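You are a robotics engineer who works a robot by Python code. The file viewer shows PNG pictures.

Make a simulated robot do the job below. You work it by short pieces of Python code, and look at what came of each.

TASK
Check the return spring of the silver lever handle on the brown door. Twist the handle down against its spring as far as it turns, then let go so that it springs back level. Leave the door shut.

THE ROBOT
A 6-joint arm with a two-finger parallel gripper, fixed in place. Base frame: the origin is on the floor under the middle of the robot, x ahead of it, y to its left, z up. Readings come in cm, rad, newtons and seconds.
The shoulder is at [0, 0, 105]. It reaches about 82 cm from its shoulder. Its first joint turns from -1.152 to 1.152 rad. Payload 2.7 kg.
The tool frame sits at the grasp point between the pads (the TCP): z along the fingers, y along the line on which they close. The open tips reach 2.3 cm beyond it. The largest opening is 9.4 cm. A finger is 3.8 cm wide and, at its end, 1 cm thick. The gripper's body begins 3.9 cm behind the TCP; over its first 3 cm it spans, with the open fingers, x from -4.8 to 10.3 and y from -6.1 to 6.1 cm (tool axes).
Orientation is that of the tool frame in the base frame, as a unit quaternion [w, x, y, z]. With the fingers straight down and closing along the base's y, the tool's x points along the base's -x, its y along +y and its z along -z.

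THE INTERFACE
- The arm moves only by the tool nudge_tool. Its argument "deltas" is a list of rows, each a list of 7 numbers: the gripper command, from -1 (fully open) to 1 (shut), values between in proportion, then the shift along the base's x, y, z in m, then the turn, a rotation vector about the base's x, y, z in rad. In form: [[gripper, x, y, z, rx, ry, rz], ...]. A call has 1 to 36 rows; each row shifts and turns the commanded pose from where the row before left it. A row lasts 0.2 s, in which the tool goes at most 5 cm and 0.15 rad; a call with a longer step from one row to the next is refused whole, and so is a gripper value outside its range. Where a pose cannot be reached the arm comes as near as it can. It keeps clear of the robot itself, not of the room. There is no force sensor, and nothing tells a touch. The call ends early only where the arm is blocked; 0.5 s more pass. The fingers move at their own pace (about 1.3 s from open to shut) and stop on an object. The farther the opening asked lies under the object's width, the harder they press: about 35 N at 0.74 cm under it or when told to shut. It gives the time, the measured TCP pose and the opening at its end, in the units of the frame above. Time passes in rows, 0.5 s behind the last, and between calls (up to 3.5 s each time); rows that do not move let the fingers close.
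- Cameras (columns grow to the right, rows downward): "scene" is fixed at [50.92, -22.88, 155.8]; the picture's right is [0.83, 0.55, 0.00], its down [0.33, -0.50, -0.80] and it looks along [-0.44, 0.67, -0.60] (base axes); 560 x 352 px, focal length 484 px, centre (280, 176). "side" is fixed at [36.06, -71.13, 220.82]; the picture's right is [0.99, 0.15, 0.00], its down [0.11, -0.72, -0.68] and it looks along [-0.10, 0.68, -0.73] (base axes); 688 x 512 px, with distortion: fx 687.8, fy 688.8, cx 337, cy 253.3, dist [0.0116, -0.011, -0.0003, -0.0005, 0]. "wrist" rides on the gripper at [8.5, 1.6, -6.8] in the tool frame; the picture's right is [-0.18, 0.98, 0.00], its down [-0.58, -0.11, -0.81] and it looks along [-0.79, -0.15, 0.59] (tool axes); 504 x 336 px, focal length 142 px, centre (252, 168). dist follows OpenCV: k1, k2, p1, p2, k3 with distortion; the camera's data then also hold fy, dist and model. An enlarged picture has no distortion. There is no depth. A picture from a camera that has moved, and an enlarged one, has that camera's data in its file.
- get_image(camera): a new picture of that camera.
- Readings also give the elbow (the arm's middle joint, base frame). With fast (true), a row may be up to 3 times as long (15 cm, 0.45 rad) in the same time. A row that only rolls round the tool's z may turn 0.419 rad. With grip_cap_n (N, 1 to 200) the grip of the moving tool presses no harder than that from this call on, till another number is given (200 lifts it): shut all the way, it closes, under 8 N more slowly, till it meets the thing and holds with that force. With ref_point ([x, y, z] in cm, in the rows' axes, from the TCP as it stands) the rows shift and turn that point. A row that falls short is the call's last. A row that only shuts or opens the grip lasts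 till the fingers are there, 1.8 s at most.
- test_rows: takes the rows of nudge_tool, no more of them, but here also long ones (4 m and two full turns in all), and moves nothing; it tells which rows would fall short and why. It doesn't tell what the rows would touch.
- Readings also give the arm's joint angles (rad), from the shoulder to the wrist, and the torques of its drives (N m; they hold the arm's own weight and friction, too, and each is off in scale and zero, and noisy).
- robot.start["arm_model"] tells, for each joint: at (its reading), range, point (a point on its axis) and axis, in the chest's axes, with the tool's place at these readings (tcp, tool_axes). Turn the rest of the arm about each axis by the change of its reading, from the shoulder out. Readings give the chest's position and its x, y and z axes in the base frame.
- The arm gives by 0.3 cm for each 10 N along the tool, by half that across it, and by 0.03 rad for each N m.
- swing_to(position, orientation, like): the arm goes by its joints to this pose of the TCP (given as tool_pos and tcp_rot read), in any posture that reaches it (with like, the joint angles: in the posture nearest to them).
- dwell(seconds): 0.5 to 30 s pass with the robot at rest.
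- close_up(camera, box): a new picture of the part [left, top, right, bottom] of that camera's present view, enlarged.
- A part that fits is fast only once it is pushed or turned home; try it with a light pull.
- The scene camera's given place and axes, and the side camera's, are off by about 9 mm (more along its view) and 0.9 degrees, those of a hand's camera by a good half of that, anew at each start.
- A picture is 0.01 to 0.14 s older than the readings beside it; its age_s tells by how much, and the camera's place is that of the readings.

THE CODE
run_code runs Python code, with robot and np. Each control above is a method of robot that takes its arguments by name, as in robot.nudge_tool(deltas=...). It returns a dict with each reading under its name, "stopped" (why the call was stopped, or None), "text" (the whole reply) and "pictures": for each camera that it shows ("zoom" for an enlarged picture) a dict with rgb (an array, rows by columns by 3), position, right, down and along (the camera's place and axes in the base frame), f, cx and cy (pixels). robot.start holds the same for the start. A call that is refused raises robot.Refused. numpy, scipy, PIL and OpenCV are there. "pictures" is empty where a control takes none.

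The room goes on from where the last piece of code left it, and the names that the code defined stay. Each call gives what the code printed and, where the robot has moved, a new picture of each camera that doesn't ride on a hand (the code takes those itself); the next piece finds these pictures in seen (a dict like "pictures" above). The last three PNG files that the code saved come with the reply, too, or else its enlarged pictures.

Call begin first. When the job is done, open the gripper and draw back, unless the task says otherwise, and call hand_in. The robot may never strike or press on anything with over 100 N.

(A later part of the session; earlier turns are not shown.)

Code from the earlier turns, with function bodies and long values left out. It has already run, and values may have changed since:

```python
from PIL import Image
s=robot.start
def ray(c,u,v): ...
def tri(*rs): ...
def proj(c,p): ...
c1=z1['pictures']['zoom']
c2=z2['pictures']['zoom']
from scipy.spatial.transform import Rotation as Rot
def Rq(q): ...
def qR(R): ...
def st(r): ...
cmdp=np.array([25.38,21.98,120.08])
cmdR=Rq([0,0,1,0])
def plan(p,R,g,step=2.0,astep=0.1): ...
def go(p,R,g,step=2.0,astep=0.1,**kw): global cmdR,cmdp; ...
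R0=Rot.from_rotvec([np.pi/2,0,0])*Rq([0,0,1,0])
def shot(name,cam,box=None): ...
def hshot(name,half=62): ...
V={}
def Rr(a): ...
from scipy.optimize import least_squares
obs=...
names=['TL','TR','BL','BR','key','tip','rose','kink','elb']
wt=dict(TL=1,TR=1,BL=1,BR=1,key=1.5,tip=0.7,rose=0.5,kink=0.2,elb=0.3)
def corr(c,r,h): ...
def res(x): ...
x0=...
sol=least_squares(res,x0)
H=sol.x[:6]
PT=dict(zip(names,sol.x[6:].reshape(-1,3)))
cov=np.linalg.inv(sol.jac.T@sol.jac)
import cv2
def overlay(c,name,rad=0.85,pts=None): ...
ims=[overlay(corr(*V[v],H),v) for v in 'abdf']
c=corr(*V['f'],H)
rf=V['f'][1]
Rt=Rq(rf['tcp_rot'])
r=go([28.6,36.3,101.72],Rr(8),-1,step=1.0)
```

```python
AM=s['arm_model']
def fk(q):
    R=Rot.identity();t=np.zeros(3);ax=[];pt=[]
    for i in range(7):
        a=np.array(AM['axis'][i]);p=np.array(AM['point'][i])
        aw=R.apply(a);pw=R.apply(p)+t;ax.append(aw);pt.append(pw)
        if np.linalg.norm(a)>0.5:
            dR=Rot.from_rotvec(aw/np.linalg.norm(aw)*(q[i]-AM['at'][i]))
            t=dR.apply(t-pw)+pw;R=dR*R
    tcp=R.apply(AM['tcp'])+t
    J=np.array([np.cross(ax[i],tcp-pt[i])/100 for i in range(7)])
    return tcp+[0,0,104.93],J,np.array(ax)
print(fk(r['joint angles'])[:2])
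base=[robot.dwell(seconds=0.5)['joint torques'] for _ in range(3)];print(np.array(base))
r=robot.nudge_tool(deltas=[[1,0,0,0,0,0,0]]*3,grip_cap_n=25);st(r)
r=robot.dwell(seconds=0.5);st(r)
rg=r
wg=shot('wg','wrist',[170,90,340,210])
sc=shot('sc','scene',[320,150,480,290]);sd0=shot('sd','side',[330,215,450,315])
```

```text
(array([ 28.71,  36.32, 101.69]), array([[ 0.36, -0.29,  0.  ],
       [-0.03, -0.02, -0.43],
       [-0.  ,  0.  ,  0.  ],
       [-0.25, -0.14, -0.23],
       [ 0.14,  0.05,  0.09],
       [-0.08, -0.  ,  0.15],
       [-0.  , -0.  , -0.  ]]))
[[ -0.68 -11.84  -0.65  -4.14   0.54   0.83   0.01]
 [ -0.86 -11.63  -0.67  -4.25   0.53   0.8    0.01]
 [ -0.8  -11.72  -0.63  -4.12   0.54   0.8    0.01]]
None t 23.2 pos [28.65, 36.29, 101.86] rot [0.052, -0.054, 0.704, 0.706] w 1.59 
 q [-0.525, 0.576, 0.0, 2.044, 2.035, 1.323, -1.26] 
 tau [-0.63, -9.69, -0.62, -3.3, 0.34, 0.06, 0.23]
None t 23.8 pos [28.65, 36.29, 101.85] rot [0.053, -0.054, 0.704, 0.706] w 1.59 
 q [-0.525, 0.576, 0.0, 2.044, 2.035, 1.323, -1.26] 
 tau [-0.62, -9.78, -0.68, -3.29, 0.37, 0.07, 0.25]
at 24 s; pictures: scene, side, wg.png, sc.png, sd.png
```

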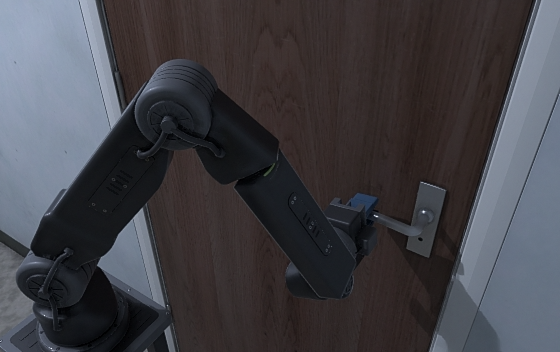

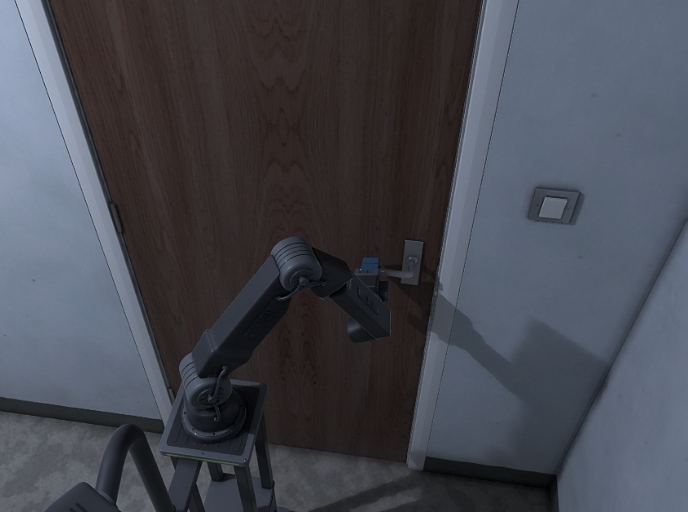

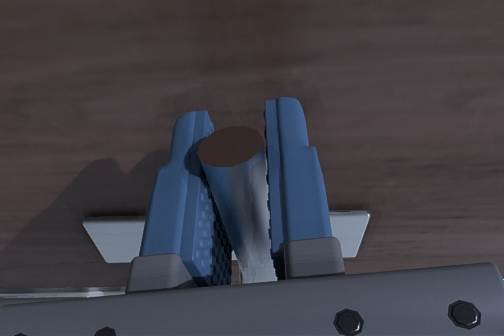

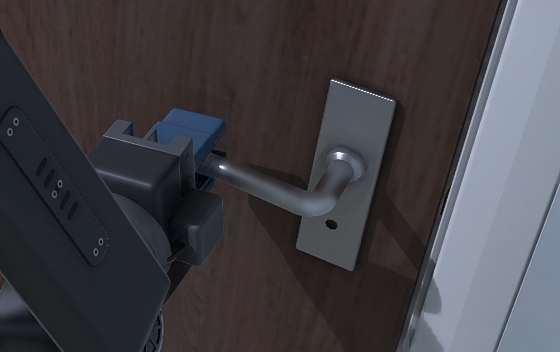

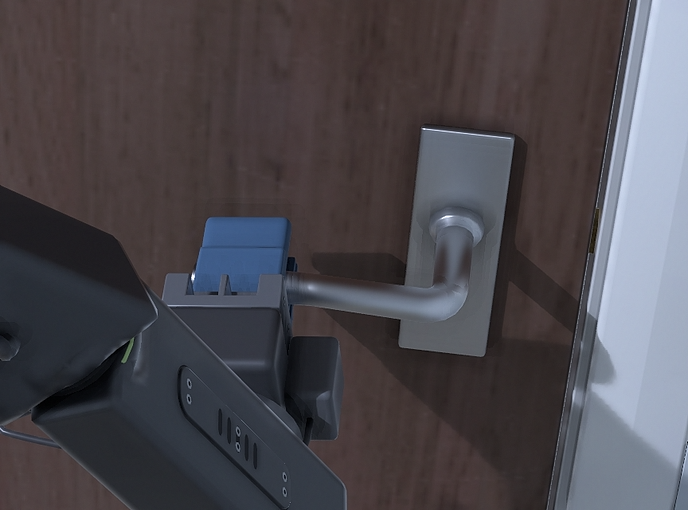

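```python
piv=np.array([37.95,36.3,101.87]);g0=np.array([28.62,36.3,101.78]);a0=8.6
def pose(a,dr=0,dy=0.1,dn=0):
    Q=Rot.from_rotvec([0,-np.radians(a),0]);Q2=Rot.from_rotvec([0,-np.radians(a+a0),0])
    return piv+Q.apply(g0-piv)+Q2.apply([-dr,0,-dn])+[0,dy,0],Rr(a0+a)
# rough gravity model from the free-air readings
free=[V[k][1] for k in 'abcdef']
def feats(q):
    tcp,J,ax=fk(q);R=Rot.identity();t=np.zeros(3);pts=[]
    for i in range(7):
        a=np.array(AM['axis'][i]);p=np.array(AM['point'][i]);aw=R.apply(a);pw=R.apply(p)+t;pts.append(pw)
        if np.linalg.norm(a)>0.5:
            dR=Rot.from_rotvec(aw/np.linalg.norm(aw)*(q[i]-AM['at'][i]));t=dR.apply(t-pw)+pw;R=dR*R
    m=[(1,pts[3]),(3,pts[5]),(5,tcp-[0,0,104.93])]
    F=np.zeros((7,3))
    for j,(l,p) in enumerate(m):
        for i in range(l+1 if l<5 else 6): F[i,j]=np.cross(ax[i],p-pts[i])[2]/100
    return F
idx=[0,1,3,4,5]
A=np.vstack([np.hstack([feats(f['joint angles'])[idx],np.eye(5)]) for f in free]);b=np.concatenate([np.array(f['joint torques'])[idx] for f in free])
gm=np.linalg.lstsq(A,b,rcond=None)[0];print(gm,np.std(A@gm-b))
def force(r):
    q=r['joint angles'];d=np.array(r['joint torques'])[idx]-np.hstack([feats(q)[idx],np.eye(5)])@gm
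    J=fk(q)[1][idx];wv=np.array([1,0.6,1,2.5,2.5])
    return np.linalg.lstsq(J*wv[:,None],d*wv,rcond=None)[0]
print(force(rg))
log=[]
def turn(a,g=1,**k):
    global cmdp,cmdR,ang
    p,R=pose(a,**k)
    rows=[[float(x) for x in q] for q in plan(p,R,g,0.4,0.04)]
    r=robot.nudge_tool(deltas=rows);cmdp=p;cmdR=R;ang=a
    m=np.array(r['tool_pos'])-piv;am=np.degrees(np.arctan2(-m[2],-m[0]))-np.degrees(np.arctan2(0.09,9.33))
    roll=-np.degrees((Rq(r['tcp_rot'])*R0.inv()).as_rotvec()[1])-a0
    F=force(r);Q=Rot.from_rotvec([0,-np.radians(a),0])
    Fl=Q.inv().apply(F)
    print(f"cmd {a:.1f} meas {am:.1f} roll {roll:.1f} r {np.hypot(m[0],m[2]):.2f} y {r['tool_pos'][1]:.2f} w {r['grip_width']} F(in,y,down) {Fl[0]:.1f} {Fl[1]:.1f} {-Fl[2]:.1f} t7 {r['joint torques'][6]}",r['stopped'])
    log.append((a,am,roll,Fl));return r,a-am,np.linalg.norm(F)
for a in (4,8,12,16,20,24):
    r,lag,F=turn(a)
    if r['stopped'] or lag>3.0 or F>25: break
wg=shot('wg','wrist',[170,90,340,210])
sc=shot('sc','scene',[320,150,480,290]);sd=shot('sd','side',[330,215,450,315])
```

```text
[15.01 10.39  7.67 -0.7  -2.14 -0.98 -0.18 -0.42] 0.17411449783275423
[ 0.84  0.72 -4.43]
cmd 4.0 meas 3.7 roll 4.4 r 9.27 y 36.34 w 1.59 F(in,y,down) 1.8 2.2 4.1 t7 0.18 None
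cmd 8.0 meas 7.7 roll 8.2 r 9.28 y 36.45 w 1.59 F(in,y,down) 1.8 2.0 3.3 t7 0.09 None
cmd 12.0 meas 11.3 roll 12.1 r 9.32 y 36.33 w 1.59 F(in,y,down) 2.8 2.4 4.4 t7 0.19 None
cmd 16.0 meas 15.2 roll 16.6 r 9.26 y 36.37 w 1.59 F(in,y,down) 3.2 3.2 5.5 t7 0.32 None
cmd 20.0 meas 19.7 roll 20.1 r 9.35 y 36.33 w 1.59 F(in,y,down) 0.1 4.1 5.1 t7 0.22 None
cmd 24.0 meas 23.2 roll 24.3 r 9.31 y 36.36 w 1.59 F(in,y,down) -0.1 1.0 4.4 t7 0.26 None
at 29 s; pictures: scene, side, wg.png, sc.png, sd.png
```

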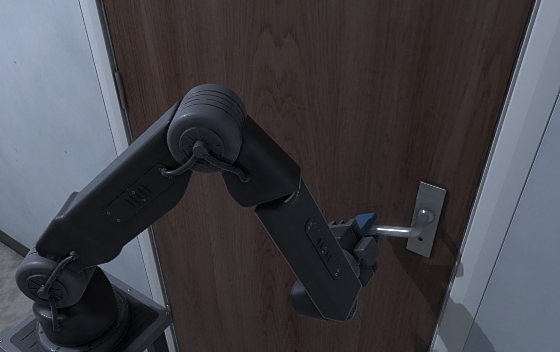

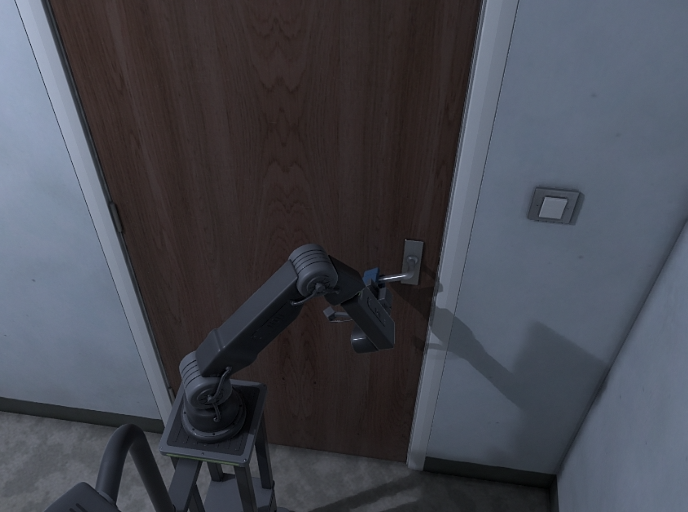

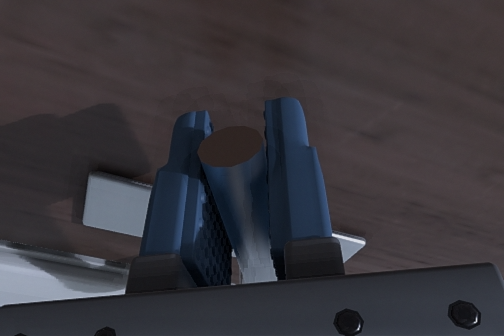

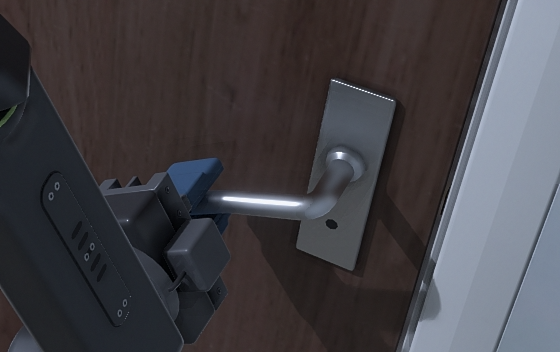

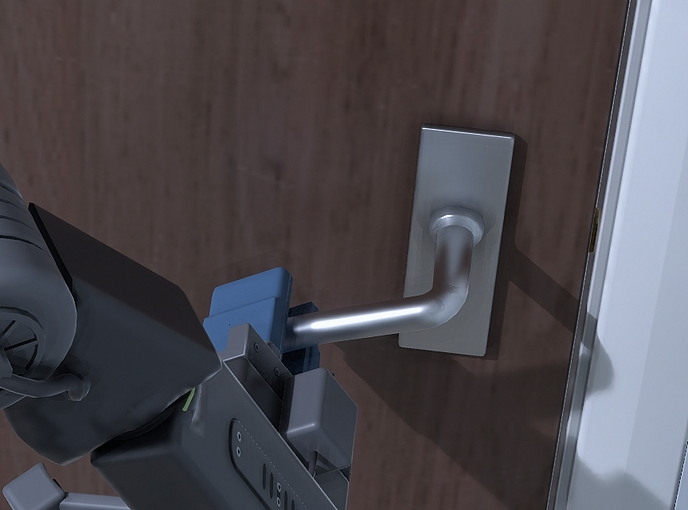

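```python
for a in np.arange(26,62,2):
    r,lag,F=turn(float(a))
    if r['stopped'] or lag>3.0 or F>16: break
wg=shot('wg','wrist',[170,90,340,210])
sc=shot('sc','scene',[320,150,480,290]);sd=shot('sd','side',[330,215,450,315])
```

```text
cmd 26.0 meas 25.2 roll 26.7 r 9.19 y 36.30 w 1.59 F(in,y,down) -0.3 4.1 5.6 t7 0.23 None
cmd 28.0 meas 27.1 roll 28.4 r 9.23 y 36.34 w 1.59 F(in,y,down) -1.3 3.1 6.7 t7 0.34 None
cmd 30.0 meas 29.1 roll 30.2 r 9.23 y 36.33 w 1.59 F(in,y,down) -2.4 1.4 4.3 t7 0.15 None
cmd 32.0 meas 31.4 roll 32.3 r 9.20 y 36.35 w 1.59 F(in,y,down) -1.4 3.5 5.6 t7 0.17 None
cmd 34.0 meas 33.9 roll 34.6 r 9.31 y 36.22 w 1.59 F(in,y,down) -0.8 0.9 4.5 t7 0.25 None
cmd 36.0 meas 35.9 roll 36.1 r 9.25 y 36.32 w 1.59 F(in,y,down) -0.6 2.1 5.7 t7 0.16 None
cmd 38.0 meas 37.5 roll 38.5 r 9.14 y 36.33 w 1.59 F(in,y,down) -1.2 1.4 6.3 t7 0.27 None
cmd 40.0 meas 39.0 roll 39.8 r 9.25 y 36.36 w 1.59 F(in,y,down) -0.6 2.1 10.6 t7 -0.03 None
cmd 42.0 meas 39.0 roll 40.3 r 9.24 y 36.36 w 1.58 F(in,y,down) -4.4 2.4 22.8 t7 -1.0 None
at 34 s; pictures: scene, side, wg.png, sc.png, sd.png
```

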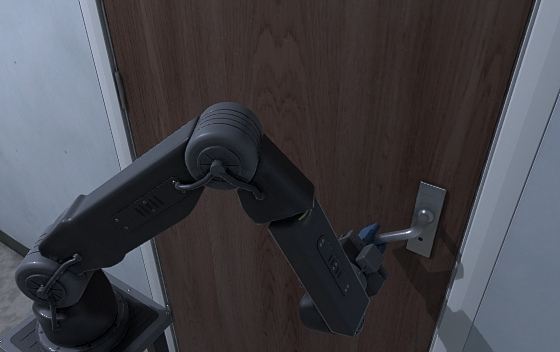

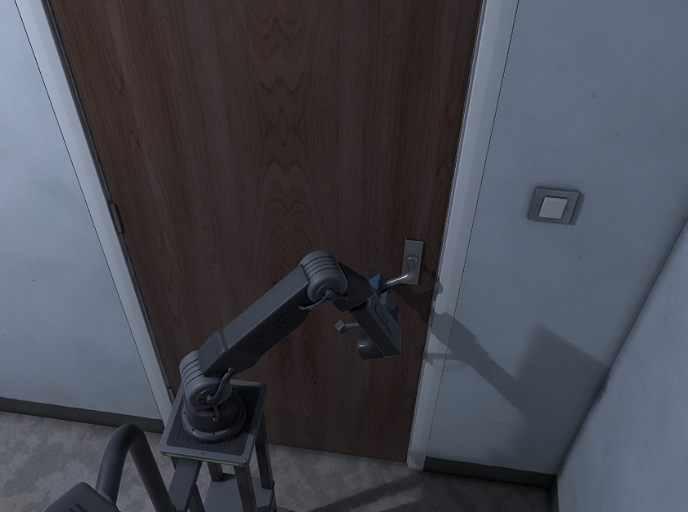

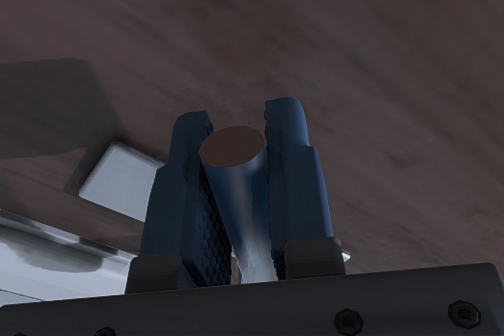

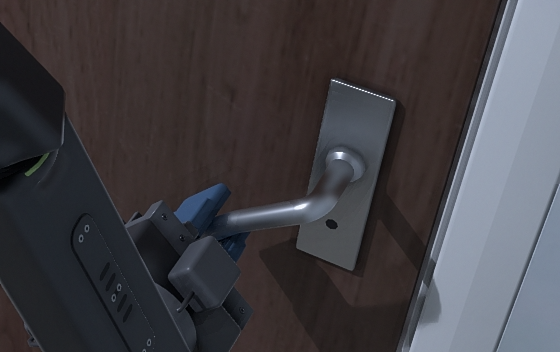

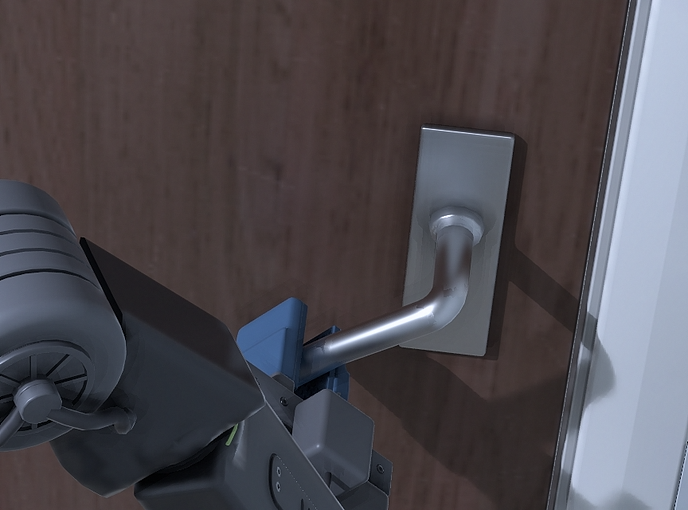

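```python
gl=1-2*2.3/9.43
r=robot.nudge_tool(deltas=[[gl,0,0,0,0,0,0]]);st(r);print(force(r))
r,lag,F=turn(40,g=gl,dn=0.38)
wg=shot('wg','wrist',[170,90,340,210])
sc=shot('sc','scene',[320,150,480,290]);sd=shot('sd','side',[330,215,450,315])
p1,R1=pose(40,dr=7,dn=0.38)
print(p1,robot.test_rows(deltas=[[gl,*((p1-cmdp)/100),0,0,0],[-1,0,-0.09,0,0,0,0]])['text'])
```

```text
None t 34.7 pos [30.99, 36.41, 95.6] rot [0.298, -0.3, 0.641, 0.641] w 2.45 
 q [-0.494, 0.791, 0.0, 1.927, 2.025, 1.375, -2.066] 
 tau [0.88, -10.55, -0.62, -4.46, 1.09, -1.08, -0.24]
[ 7.54  3.68 -8.45]
cmd 40.0 meas 41.7 roll 39.7 r 9.39 y 36.42 w 2.43 F(in,y,down) 3.7 3.8 9.7 t7 0.01 None
[26.52 36.4  90.3 ] every row is in reach
at 35 s; pictures: scene, side, wg.png, sc.png, sd.png
```

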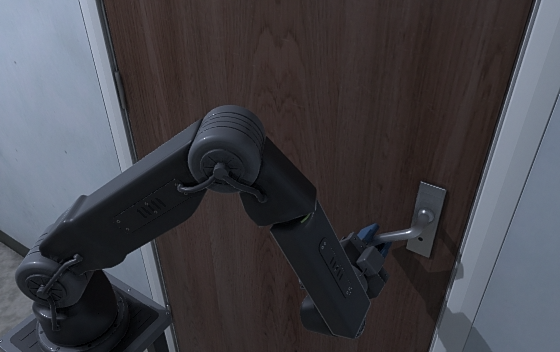

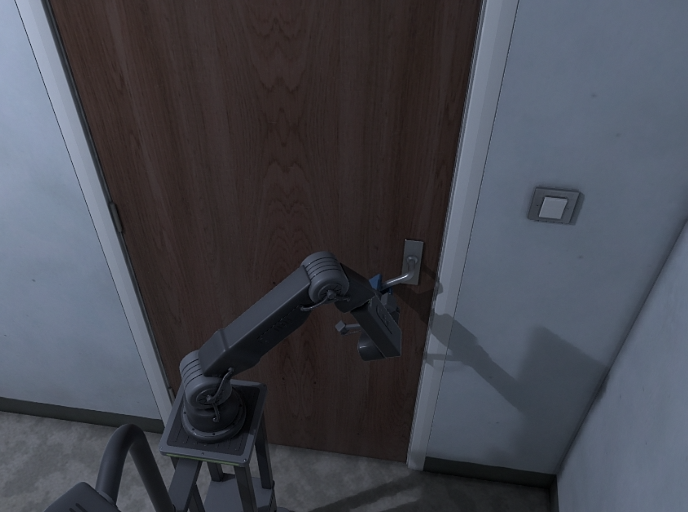

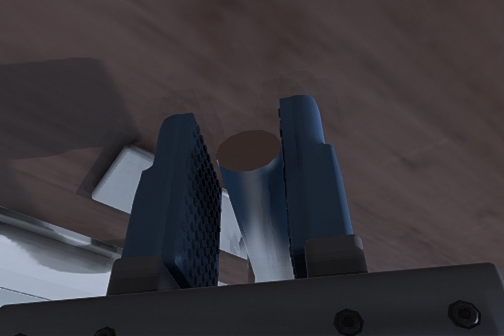

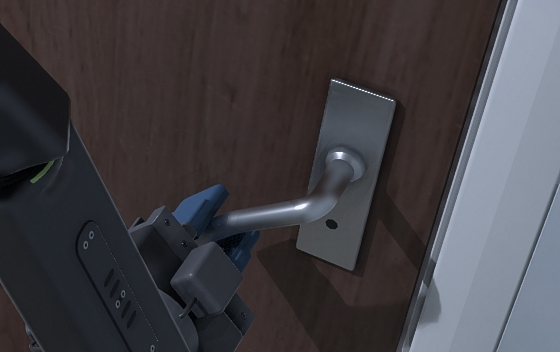

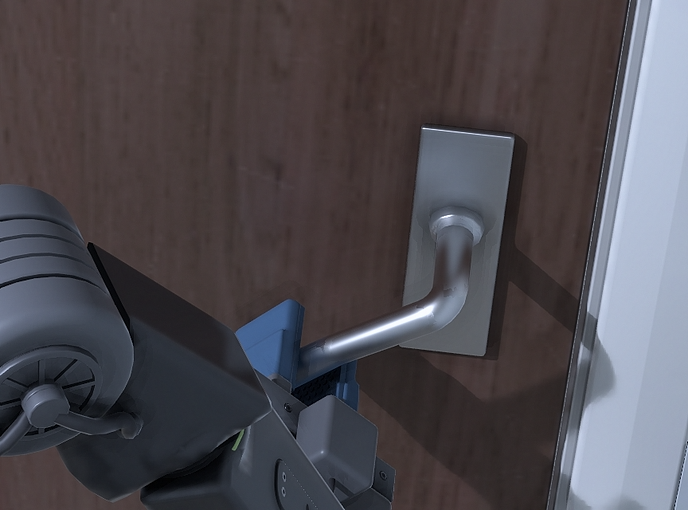

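```python
p1,R1=pose(40,dr=7,dn=0.38,dy=0.2)
r=go(p1,R1,gl,step=0.6);print(force(r))
r=robot.dwell(seconds=1.0)
wg=shot('wg','wrist')
sc=shot('sc','scene',[320,150,480,290]);sd=shot('sd','side',[330,215,450,315])
```

```text
None t 38.1 pos [26.57, 36.53, 90.24] rot [0.29, -0.29, 0.645, 0.645] w 2.3 
 q [-0.552, 0.932, 0.0, 1.998, 2.115, 1.461, -2.236] 
 tau [-0.83, -12.77, -0.61, -2.52, 0.16, 0.89, 0.05]
 err [ 0.05  0.03 -0.06] [0.   0.18 0.  ]
[-0.06  0.28 -0.06]
at 39 s; pictures: scene, side, wg.png, sc.png, sd.png
```

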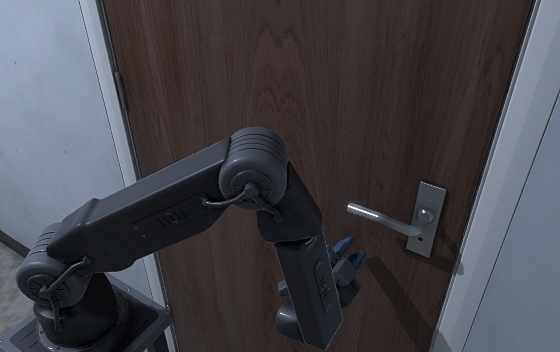

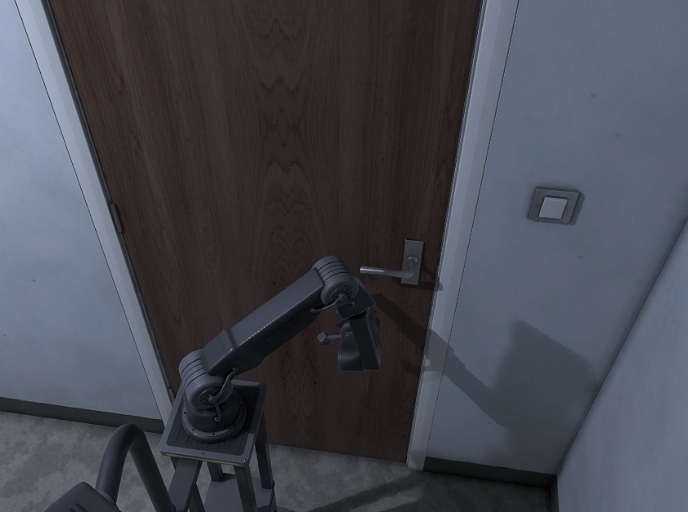

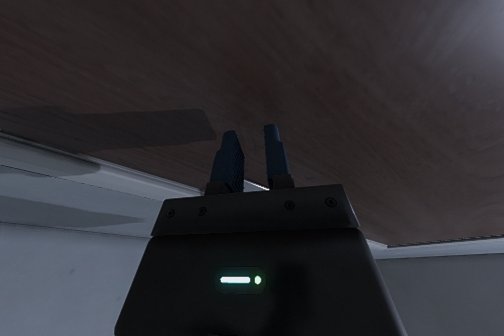

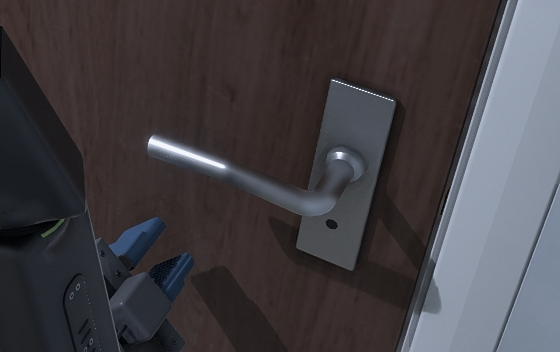

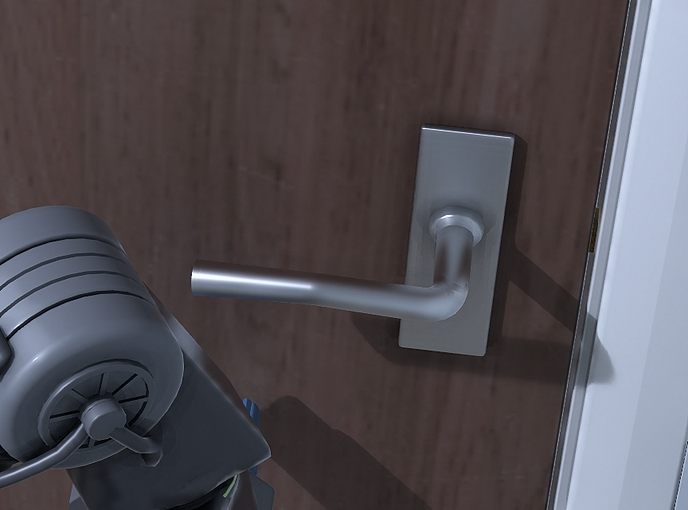

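```python
r=go([28,26,91],cmdR,-1,step=1.5)
r=go([30,21,110],R0,-1,step=2)
e1=shot('e1','scene',[330,165,470,275]);e2=shot('e2','side',[340,220,450,305])
Image.fromarray(np.hstack([c1['rgb'],e1['rgb']])).save('e1.png')
Image.fromarray(np.hstack([c2['rgb'],e2['rgb']])).save('e2.png')
def shift(a,b,box):
    l,t,rr,bb=box
    A=cv2.cvtColor(a['rgb'],cv2.COLOR_RGB2GRAY)[t:bb,l:rr];B=cv2.cvtColor(b['rgb'],cv2.COLOR_RGB2GRAY)[t-15:bb+15,l-15:rr+15]
    m=cv2.matchTemplate(B,A,cv2.TM_CCOEFF_NORMED);_,v,_,loc=cv2.minMaxLoc(m);return np.array(loc)-15,round(v,3)
print('scene tip',shift(c1,e1,(100,112,170,175)),'plate',shift(c1,e1,(335,40,440,110)))
print('side plate',shift(c2,e2,(395,105,525,180)),'side tip',shift(c2,e2,(125,265,200,330)))
```

```text
None t 41.0 pos [28.09, 26.14, 91.0] rot [0.289, -0.29, 0.646, 0.645] w 9.38 
 q [-0.262, 0.888, 0.0, 2.107, 1.833, 1.531, -2.274] 
 tau [-0.9, -11.96, -0.52, -1.59, 0.13, 0.96, 0.0]
 err [0.09 0.14 0.  ] [-0.11  0.29  0.04]
None t 43.5 pos [29.84, 21.03, 110.04] rot [-0.002, 0.002, 0.708, 0.707] w 9.38 
 q [-0.117, 0.244, 0.0, 2.175, 1.66, 1.491, -0.845] 
 tau [-0.67, -8.79, -0.62, -4.92, 0.75, 0.76, 0.04]
 err [-0.16  0.03  0.04] [-0.08  0.32 -0.  ]
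scene tip (array([0, 0]), 0.999) plate (array([0, 0]), 0.99)
side plate (array([0, 0]), 0.996) side tip (array([0, 0]), 0.952)
at 43 s; pictures: scene, side, e1.png, e2.png
```

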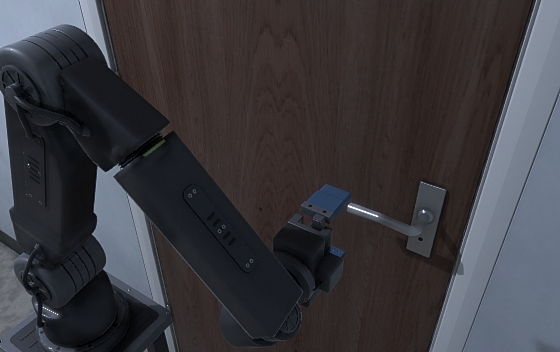

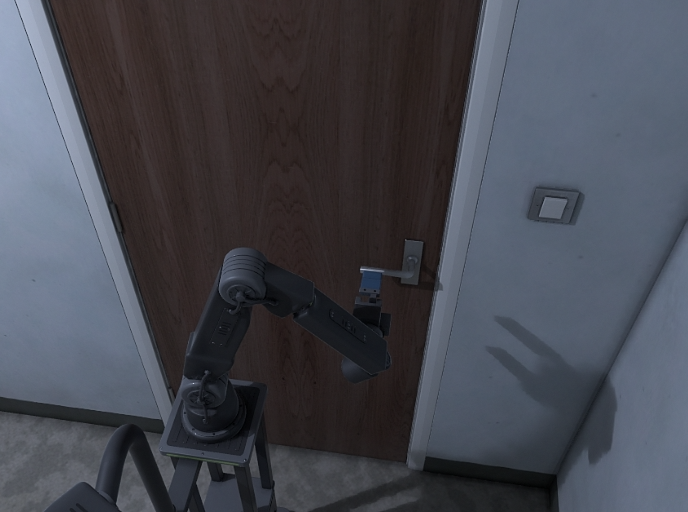

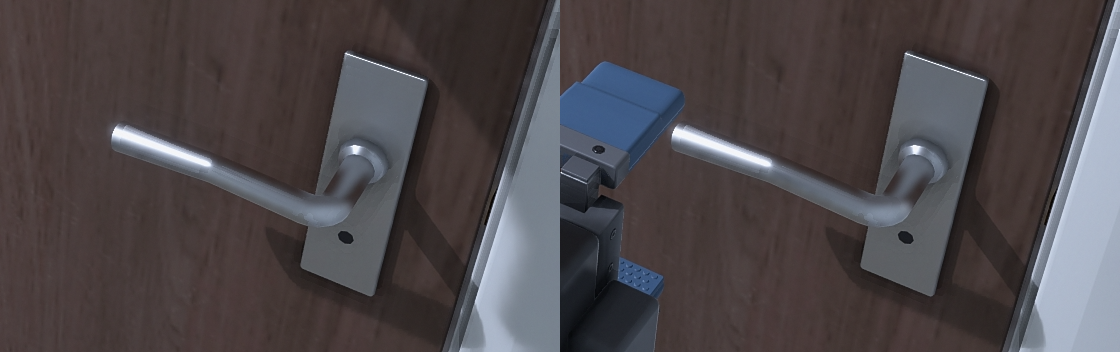

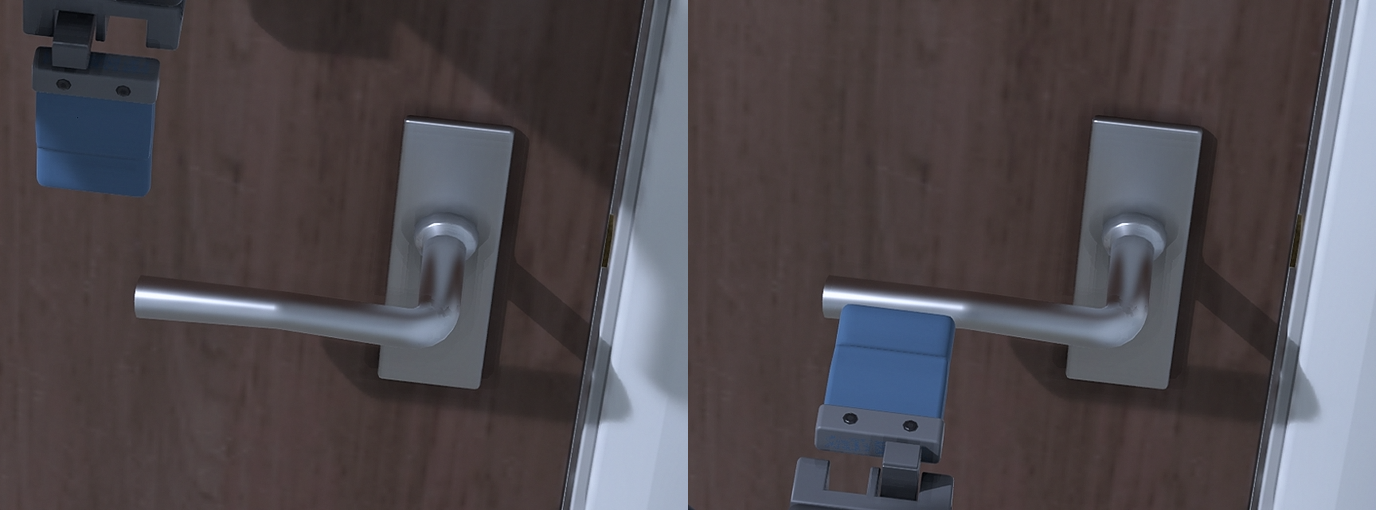

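Request:
hand_in()

```text
Handed in.
```

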